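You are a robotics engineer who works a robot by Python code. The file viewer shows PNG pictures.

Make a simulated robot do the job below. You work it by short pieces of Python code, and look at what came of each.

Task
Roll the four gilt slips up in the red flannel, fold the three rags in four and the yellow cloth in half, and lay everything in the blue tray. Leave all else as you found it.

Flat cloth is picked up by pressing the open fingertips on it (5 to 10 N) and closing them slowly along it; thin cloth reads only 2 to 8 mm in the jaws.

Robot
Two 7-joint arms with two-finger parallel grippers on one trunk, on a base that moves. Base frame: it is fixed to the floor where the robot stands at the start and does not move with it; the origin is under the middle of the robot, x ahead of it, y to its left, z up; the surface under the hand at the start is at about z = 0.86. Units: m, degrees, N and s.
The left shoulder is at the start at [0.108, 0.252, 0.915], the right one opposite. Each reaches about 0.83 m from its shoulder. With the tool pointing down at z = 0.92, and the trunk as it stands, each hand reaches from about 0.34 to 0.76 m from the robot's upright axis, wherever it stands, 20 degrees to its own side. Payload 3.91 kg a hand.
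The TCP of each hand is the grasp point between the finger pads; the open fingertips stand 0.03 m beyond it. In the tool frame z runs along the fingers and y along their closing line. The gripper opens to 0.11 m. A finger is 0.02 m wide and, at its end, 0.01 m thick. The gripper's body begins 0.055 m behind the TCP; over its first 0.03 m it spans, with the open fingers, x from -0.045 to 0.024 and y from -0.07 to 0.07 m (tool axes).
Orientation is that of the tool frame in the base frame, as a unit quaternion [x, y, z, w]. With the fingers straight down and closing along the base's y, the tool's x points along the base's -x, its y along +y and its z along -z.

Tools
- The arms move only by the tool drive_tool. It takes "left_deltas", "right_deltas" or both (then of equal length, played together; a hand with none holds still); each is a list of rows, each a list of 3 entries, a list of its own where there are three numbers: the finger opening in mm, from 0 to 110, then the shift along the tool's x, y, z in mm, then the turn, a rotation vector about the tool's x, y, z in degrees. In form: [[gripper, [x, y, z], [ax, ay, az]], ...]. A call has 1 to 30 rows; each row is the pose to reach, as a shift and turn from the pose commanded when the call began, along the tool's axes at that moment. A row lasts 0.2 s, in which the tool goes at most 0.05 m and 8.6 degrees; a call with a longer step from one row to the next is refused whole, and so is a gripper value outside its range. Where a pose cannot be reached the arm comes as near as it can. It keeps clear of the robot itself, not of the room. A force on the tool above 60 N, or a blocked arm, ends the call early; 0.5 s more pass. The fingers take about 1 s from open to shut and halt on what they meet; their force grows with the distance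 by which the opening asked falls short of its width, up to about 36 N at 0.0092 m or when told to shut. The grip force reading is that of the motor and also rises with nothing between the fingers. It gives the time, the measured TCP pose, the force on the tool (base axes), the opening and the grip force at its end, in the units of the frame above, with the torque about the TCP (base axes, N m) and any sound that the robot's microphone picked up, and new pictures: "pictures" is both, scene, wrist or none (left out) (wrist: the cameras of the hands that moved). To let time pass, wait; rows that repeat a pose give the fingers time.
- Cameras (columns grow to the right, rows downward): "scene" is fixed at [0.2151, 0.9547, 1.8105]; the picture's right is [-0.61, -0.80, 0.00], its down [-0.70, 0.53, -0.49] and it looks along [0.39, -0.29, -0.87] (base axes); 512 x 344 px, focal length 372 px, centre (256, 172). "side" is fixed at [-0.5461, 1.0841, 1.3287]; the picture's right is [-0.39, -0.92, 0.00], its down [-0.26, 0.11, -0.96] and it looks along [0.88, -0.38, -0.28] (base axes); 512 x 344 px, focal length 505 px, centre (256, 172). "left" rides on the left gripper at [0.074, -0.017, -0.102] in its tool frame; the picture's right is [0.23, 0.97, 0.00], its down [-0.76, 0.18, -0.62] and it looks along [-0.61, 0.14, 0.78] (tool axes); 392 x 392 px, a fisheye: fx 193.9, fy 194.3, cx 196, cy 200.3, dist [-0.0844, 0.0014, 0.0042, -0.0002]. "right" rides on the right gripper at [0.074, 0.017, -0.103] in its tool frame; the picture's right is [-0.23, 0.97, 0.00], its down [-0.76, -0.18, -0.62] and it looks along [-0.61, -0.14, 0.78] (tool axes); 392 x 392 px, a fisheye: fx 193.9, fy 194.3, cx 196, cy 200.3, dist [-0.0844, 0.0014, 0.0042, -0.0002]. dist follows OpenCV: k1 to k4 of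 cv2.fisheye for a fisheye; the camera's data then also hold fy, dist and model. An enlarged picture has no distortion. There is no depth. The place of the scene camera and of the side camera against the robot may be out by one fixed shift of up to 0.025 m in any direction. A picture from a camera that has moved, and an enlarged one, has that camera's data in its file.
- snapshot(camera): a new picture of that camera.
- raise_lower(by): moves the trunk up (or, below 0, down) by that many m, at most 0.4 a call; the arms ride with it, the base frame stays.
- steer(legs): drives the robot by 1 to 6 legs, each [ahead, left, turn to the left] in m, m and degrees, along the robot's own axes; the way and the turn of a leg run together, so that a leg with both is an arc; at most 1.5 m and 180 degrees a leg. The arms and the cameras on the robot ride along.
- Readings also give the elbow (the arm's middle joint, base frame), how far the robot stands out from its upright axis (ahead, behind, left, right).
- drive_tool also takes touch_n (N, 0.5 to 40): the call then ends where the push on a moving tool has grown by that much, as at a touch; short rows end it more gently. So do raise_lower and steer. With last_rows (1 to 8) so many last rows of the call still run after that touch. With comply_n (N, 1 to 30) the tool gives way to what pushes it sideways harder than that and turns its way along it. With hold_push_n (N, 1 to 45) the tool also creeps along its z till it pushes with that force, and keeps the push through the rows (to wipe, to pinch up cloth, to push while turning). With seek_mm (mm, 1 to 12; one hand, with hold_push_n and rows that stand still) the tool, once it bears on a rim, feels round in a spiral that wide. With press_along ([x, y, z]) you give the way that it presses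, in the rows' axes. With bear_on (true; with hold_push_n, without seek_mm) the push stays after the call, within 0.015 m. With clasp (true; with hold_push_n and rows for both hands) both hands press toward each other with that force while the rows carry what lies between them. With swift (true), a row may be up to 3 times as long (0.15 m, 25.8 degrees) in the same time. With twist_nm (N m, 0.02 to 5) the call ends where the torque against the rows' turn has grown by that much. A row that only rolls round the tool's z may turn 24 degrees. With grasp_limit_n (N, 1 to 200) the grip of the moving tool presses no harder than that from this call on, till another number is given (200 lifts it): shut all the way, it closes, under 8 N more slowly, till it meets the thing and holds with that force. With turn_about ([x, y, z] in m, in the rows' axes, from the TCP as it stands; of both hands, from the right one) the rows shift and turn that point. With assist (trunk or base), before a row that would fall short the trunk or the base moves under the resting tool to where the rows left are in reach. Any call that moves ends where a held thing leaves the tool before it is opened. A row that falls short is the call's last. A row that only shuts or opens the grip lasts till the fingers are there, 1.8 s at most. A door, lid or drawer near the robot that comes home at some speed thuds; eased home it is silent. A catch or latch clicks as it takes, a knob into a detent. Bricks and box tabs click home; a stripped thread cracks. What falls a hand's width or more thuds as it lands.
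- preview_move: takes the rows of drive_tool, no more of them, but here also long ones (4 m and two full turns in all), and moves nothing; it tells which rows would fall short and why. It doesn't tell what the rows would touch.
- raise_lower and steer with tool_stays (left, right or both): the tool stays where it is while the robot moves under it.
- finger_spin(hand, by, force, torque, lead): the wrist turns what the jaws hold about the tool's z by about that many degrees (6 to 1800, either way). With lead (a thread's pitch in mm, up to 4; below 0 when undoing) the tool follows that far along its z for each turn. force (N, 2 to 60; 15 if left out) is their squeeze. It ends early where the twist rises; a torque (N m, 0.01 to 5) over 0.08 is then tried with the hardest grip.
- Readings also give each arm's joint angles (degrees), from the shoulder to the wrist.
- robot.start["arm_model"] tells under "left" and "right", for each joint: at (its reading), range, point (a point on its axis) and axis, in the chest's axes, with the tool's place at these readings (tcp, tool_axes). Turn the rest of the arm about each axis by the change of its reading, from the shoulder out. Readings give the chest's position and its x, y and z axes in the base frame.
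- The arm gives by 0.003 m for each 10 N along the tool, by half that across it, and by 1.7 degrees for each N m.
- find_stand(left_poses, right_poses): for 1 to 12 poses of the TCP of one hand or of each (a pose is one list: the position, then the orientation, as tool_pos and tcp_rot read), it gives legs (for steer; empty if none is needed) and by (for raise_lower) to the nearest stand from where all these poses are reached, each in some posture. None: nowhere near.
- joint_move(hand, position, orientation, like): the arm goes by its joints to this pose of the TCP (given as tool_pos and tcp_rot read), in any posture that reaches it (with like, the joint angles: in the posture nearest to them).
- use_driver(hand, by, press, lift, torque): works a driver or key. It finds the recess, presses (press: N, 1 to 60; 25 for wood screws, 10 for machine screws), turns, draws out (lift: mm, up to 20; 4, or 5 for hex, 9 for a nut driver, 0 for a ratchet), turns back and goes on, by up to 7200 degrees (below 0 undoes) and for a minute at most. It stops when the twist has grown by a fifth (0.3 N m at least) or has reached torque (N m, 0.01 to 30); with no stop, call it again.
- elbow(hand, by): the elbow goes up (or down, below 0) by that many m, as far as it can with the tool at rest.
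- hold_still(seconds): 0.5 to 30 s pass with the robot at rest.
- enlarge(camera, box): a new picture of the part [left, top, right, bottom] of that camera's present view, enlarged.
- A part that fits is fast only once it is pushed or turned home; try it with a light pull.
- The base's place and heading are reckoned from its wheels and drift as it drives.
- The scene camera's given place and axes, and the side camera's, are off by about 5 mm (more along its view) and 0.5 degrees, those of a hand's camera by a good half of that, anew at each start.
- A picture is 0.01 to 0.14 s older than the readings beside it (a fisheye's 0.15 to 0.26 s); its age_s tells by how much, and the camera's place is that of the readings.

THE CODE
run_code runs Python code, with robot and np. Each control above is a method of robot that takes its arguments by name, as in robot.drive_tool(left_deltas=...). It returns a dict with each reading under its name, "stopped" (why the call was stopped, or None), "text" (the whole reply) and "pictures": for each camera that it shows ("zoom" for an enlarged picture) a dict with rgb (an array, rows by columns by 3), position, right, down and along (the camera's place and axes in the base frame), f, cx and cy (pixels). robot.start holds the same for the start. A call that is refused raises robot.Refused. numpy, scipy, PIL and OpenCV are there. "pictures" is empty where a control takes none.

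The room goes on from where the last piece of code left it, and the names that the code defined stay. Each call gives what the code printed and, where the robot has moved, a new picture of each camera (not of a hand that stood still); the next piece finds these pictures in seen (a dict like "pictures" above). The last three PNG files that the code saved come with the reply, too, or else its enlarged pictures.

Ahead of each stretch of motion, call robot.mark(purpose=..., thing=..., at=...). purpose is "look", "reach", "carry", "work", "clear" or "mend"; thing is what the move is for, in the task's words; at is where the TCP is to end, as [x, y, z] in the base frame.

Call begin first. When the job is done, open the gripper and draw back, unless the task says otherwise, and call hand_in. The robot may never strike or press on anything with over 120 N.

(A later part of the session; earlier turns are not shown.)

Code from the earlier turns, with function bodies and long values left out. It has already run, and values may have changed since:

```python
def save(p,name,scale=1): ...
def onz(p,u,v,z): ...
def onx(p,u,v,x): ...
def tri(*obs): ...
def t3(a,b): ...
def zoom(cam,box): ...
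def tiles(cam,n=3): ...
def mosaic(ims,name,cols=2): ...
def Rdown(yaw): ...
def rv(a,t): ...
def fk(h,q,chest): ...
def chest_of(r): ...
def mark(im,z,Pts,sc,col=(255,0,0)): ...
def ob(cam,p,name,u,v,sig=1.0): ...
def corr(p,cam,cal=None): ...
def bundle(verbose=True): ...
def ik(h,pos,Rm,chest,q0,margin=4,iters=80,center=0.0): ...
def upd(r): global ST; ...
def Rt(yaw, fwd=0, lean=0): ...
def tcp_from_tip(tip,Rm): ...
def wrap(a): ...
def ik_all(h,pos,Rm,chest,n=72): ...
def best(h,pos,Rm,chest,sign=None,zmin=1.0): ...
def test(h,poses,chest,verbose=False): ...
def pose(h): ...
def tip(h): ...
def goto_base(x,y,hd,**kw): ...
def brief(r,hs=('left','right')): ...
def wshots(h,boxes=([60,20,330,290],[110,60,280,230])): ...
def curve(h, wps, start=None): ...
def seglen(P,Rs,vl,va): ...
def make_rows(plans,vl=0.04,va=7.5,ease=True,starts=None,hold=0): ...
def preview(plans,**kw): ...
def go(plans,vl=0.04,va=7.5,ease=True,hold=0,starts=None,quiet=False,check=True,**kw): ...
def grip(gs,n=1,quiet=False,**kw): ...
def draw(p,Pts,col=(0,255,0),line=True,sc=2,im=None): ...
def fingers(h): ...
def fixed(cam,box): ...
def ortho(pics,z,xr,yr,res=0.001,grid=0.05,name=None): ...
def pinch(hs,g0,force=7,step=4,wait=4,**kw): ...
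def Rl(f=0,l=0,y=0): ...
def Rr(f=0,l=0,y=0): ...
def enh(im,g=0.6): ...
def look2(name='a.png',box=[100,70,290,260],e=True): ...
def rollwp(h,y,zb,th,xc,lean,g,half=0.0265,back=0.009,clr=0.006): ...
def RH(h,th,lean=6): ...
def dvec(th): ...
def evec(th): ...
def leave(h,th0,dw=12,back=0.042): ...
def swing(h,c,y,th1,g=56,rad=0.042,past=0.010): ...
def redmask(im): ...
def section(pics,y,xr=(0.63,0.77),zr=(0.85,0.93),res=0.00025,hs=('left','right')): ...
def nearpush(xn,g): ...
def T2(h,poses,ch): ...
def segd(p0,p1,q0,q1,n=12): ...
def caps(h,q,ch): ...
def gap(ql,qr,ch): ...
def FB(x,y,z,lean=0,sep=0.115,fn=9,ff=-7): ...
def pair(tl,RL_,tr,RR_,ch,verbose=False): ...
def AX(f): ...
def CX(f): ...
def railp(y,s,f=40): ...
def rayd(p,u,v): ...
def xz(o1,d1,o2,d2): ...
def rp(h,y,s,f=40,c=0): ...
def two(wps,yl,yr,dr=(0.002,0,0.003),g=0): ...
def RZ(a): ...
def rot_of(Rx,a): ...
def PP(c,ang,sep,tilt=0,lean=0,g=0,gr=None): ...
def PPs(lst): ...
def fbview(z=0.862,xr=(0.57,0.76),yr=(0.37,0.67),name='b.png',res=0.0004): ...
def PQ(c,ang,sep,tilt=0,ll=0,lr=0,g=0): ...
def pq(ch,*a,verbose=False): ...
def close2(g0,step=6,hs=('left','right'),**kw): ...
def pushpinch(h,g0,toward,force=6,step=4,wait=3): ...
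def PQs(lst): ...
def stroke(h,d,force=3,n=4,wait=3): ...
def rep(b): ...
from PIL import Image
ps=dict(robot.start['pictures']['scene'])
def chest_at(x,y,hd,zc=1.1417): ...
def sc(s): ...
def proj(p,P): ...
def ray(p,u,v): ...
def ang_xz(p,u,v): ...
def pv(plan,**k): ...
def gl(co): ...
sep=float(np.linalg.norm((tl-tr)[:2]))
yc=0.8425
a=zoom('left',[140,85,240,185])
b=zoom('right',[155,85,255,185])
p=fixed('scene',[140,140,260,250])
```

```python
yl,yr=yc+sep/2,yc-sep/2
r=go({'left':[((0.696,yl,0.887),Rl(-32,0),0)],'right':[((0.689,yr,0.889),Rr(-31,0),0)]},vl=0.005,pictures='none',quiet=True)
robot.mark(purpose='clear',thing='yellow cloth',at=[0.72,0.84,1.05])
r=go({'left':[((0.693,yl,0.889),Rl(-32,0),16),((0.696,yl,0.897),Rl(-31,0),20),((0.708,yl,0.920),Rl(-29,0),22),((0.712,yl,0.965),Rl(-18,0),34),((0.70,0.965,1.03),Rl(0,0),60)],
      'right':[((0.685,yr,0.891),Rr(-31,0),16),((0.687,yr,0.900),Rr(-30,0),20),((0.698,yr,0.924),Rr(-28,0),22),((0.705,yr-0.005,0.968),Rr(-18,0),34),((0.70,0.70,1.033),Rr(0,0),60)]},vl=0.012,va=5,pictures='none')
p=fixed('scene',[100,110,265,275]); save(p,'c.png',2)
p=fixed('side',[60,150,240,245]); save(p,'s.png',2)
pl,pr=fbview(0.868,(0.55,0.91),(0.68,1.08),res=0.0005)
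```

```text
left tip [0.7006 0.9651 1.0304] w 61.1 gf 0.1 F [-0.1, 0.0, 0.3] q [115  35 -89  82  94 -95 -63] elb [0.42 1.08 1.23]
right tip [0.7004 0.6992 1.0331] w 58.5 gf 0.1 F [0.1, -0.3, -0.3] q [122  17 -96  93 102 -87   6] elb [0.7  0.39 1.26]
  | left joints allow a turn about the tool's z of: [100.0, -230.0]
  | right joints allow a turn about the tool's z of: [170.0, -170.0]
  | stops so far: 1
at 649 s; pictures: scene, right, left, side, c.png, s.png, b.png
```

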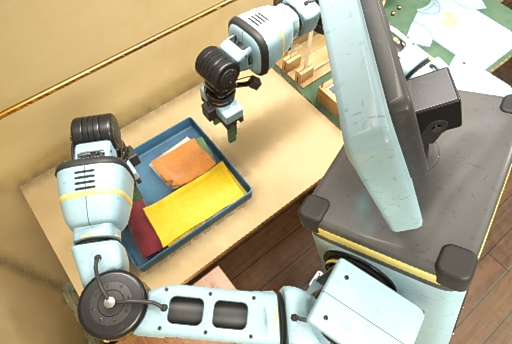

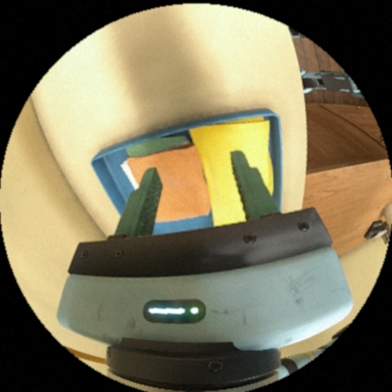

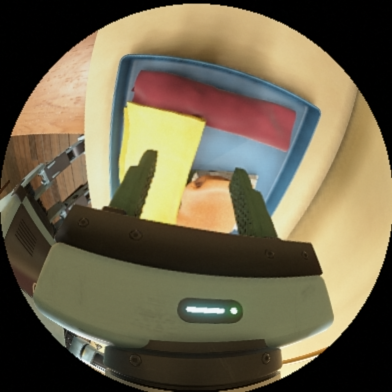

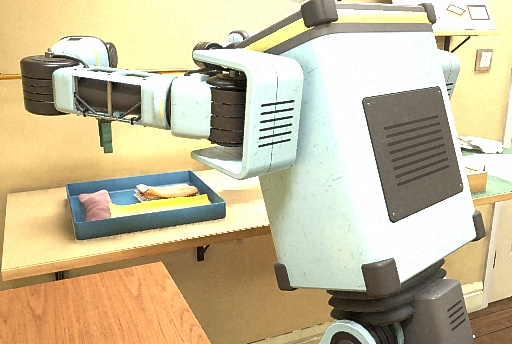

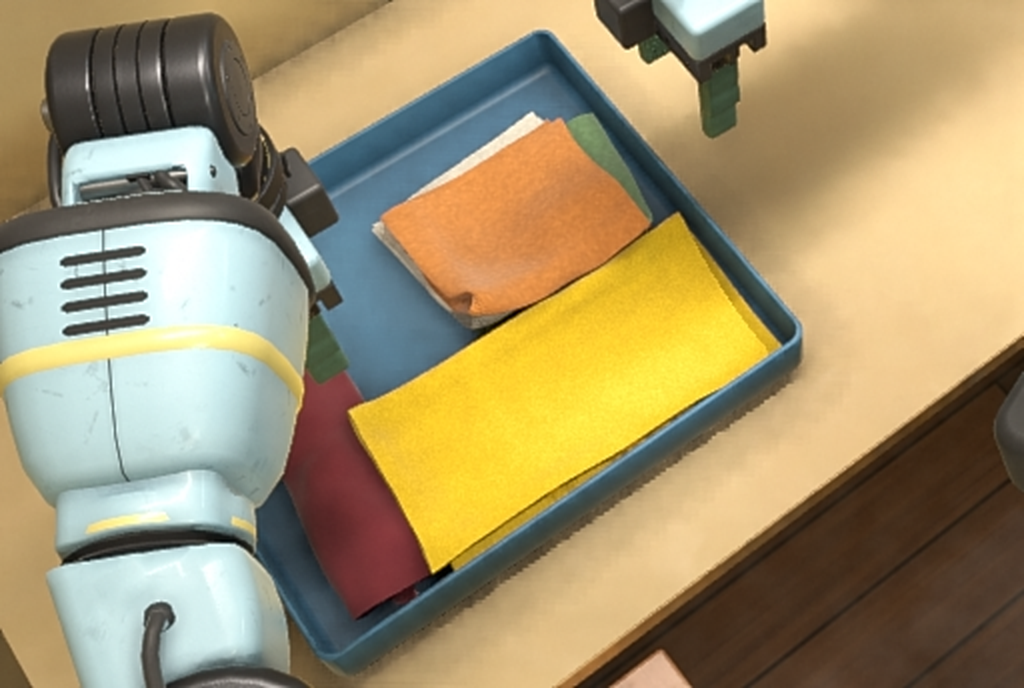

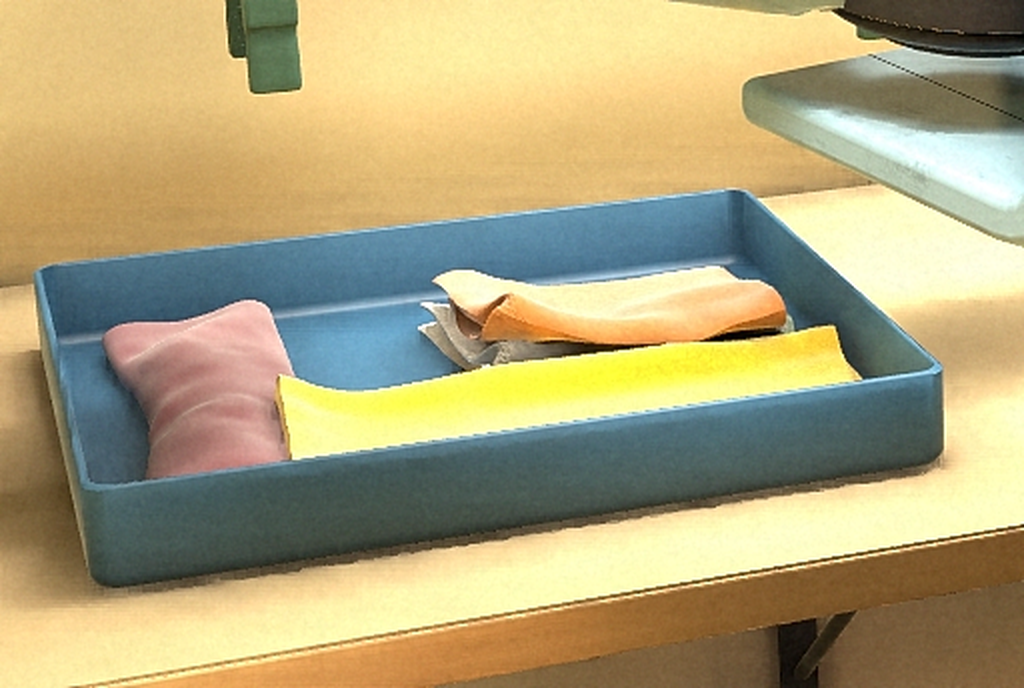

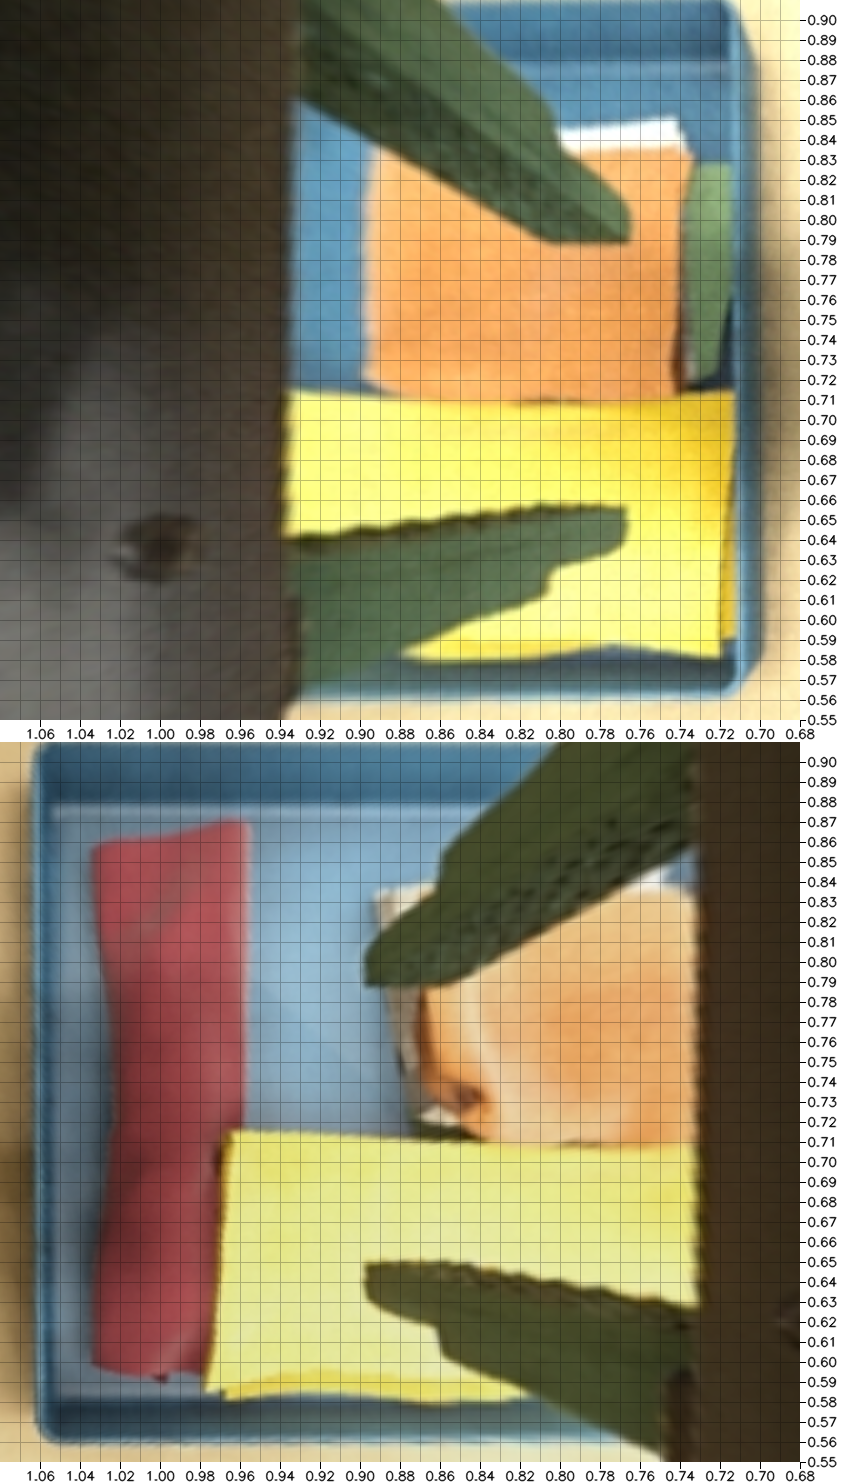

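```python
robot.mark(purpose='clear',thing='blue tray',at=[0.60,0.93,1.13])
r=go({'left':[((0.60,0.93,1.10),Rl(8,0),110)],'right':[((0.63,0.60,1.10),Rr(8,0),110)]},vl=0.03,pictures='none')
p=fixed('side',[60,150,240,245]); save(p,'s.png',2)
a=zoom('left',[130,50,330,200]); save(a,'a.png',2)
p1=list(robot.snapshot(camera='scene')['pictures'].values())[0]
im=Image.new('RGB',(1024,1376)); im.paste(Image.fromarray(ps['rgb']).resize((1024,688)),(0,0)); im.paste(Image.fromarray(p1['rgb']).resize((1024,688)),(0,688)); im.save('c.png')
```

```text
left tip [0.6003 0.9299 1.099 ] w 109.9 gf 0.1 F [0.1, 0.2, 0.6] q [122  50 -84 114  98 -95 -46] elb [0.34 1.12 1.25]
right tip [0.6294 0.5996 1.0991] w 109.5 gf 0.0 F [0.2, 0.2, 0.0] q [134  31 -92 124 105 -90  22] elb [0.69 0.3  1.32]
  | left joints allow a turn about the tool's z of: [120.0, -220.0]
  | right joints allow a turn about the tool's z of: [160.0, -190.0]
  | stops so far: 1
at 651 s; pictures: scene, right, left, side, s.png, a.png, c.png
```

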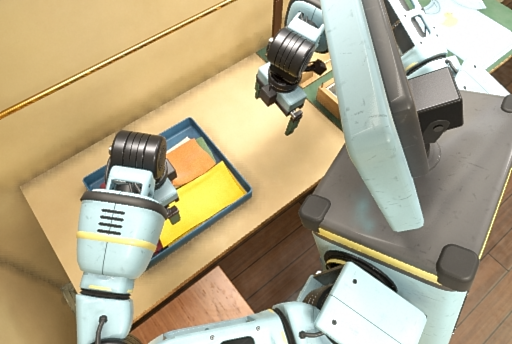

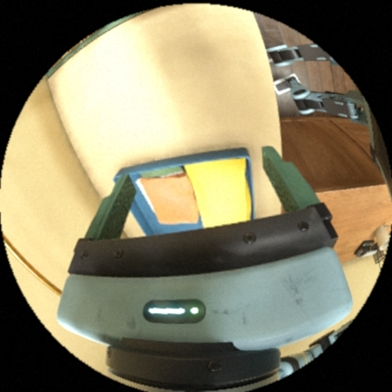

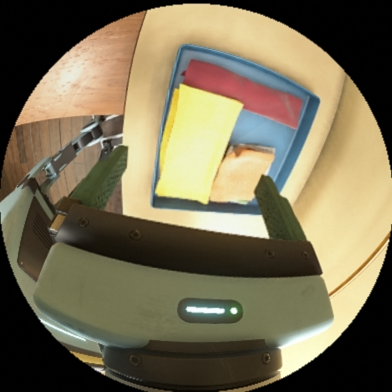

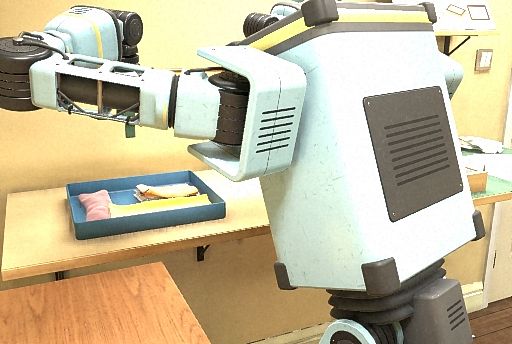

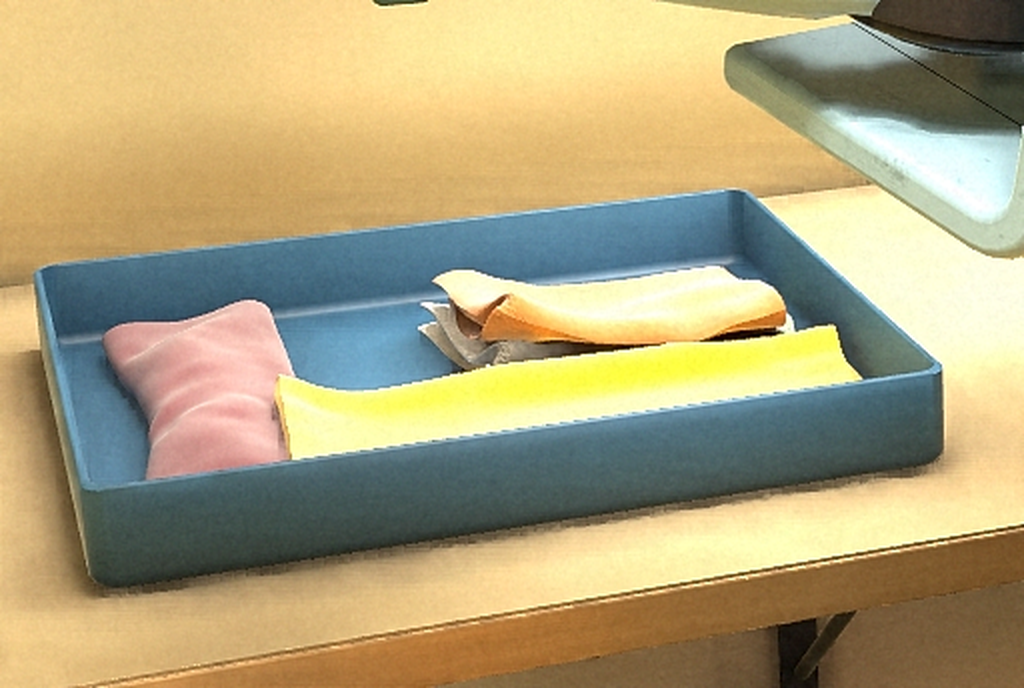

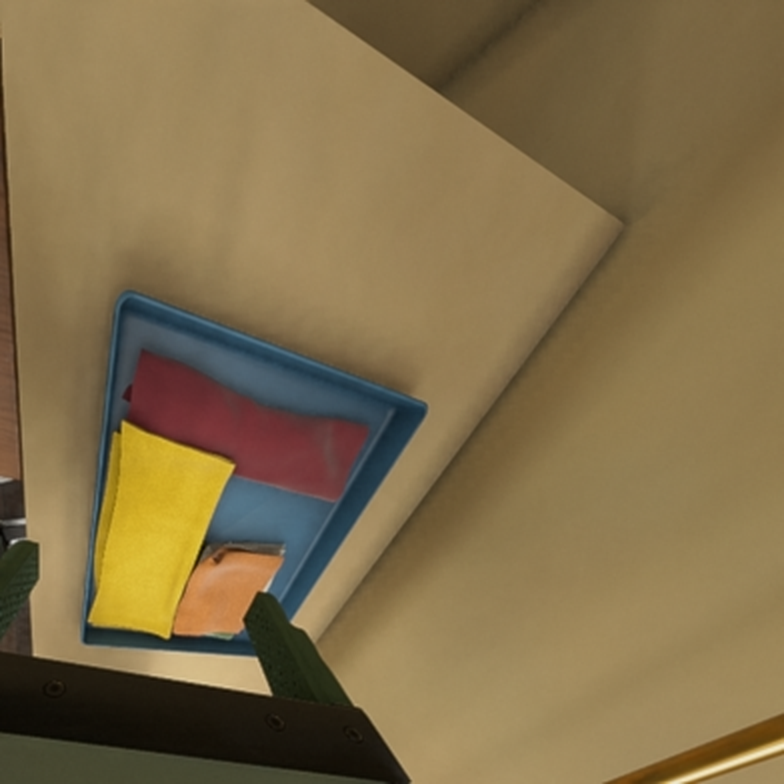

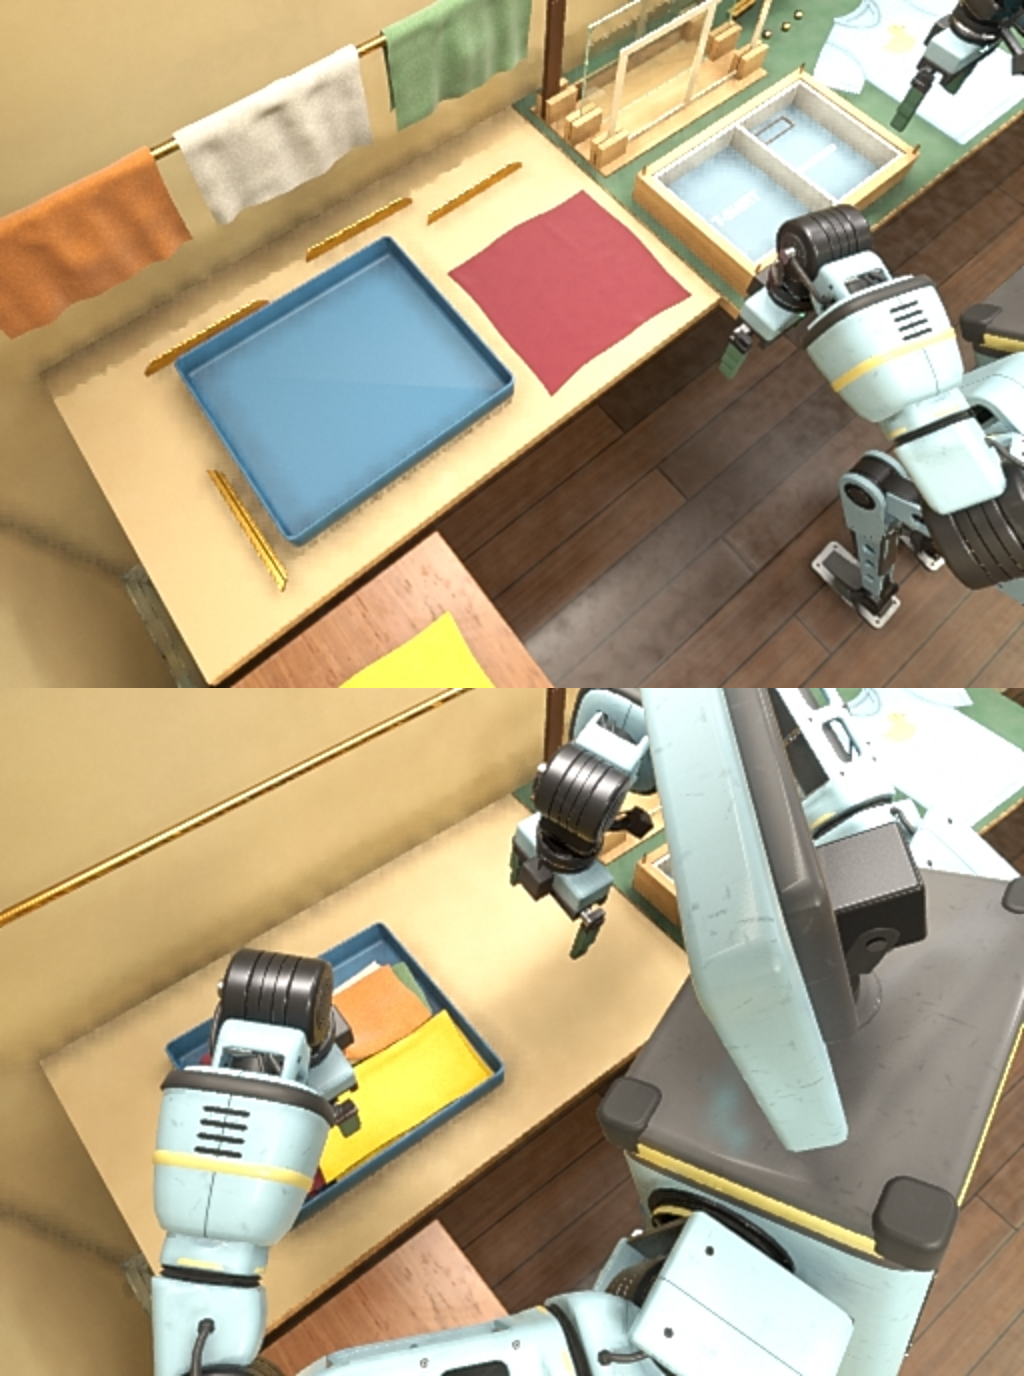

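Request:
hand_in()

```text
Handed in.
```

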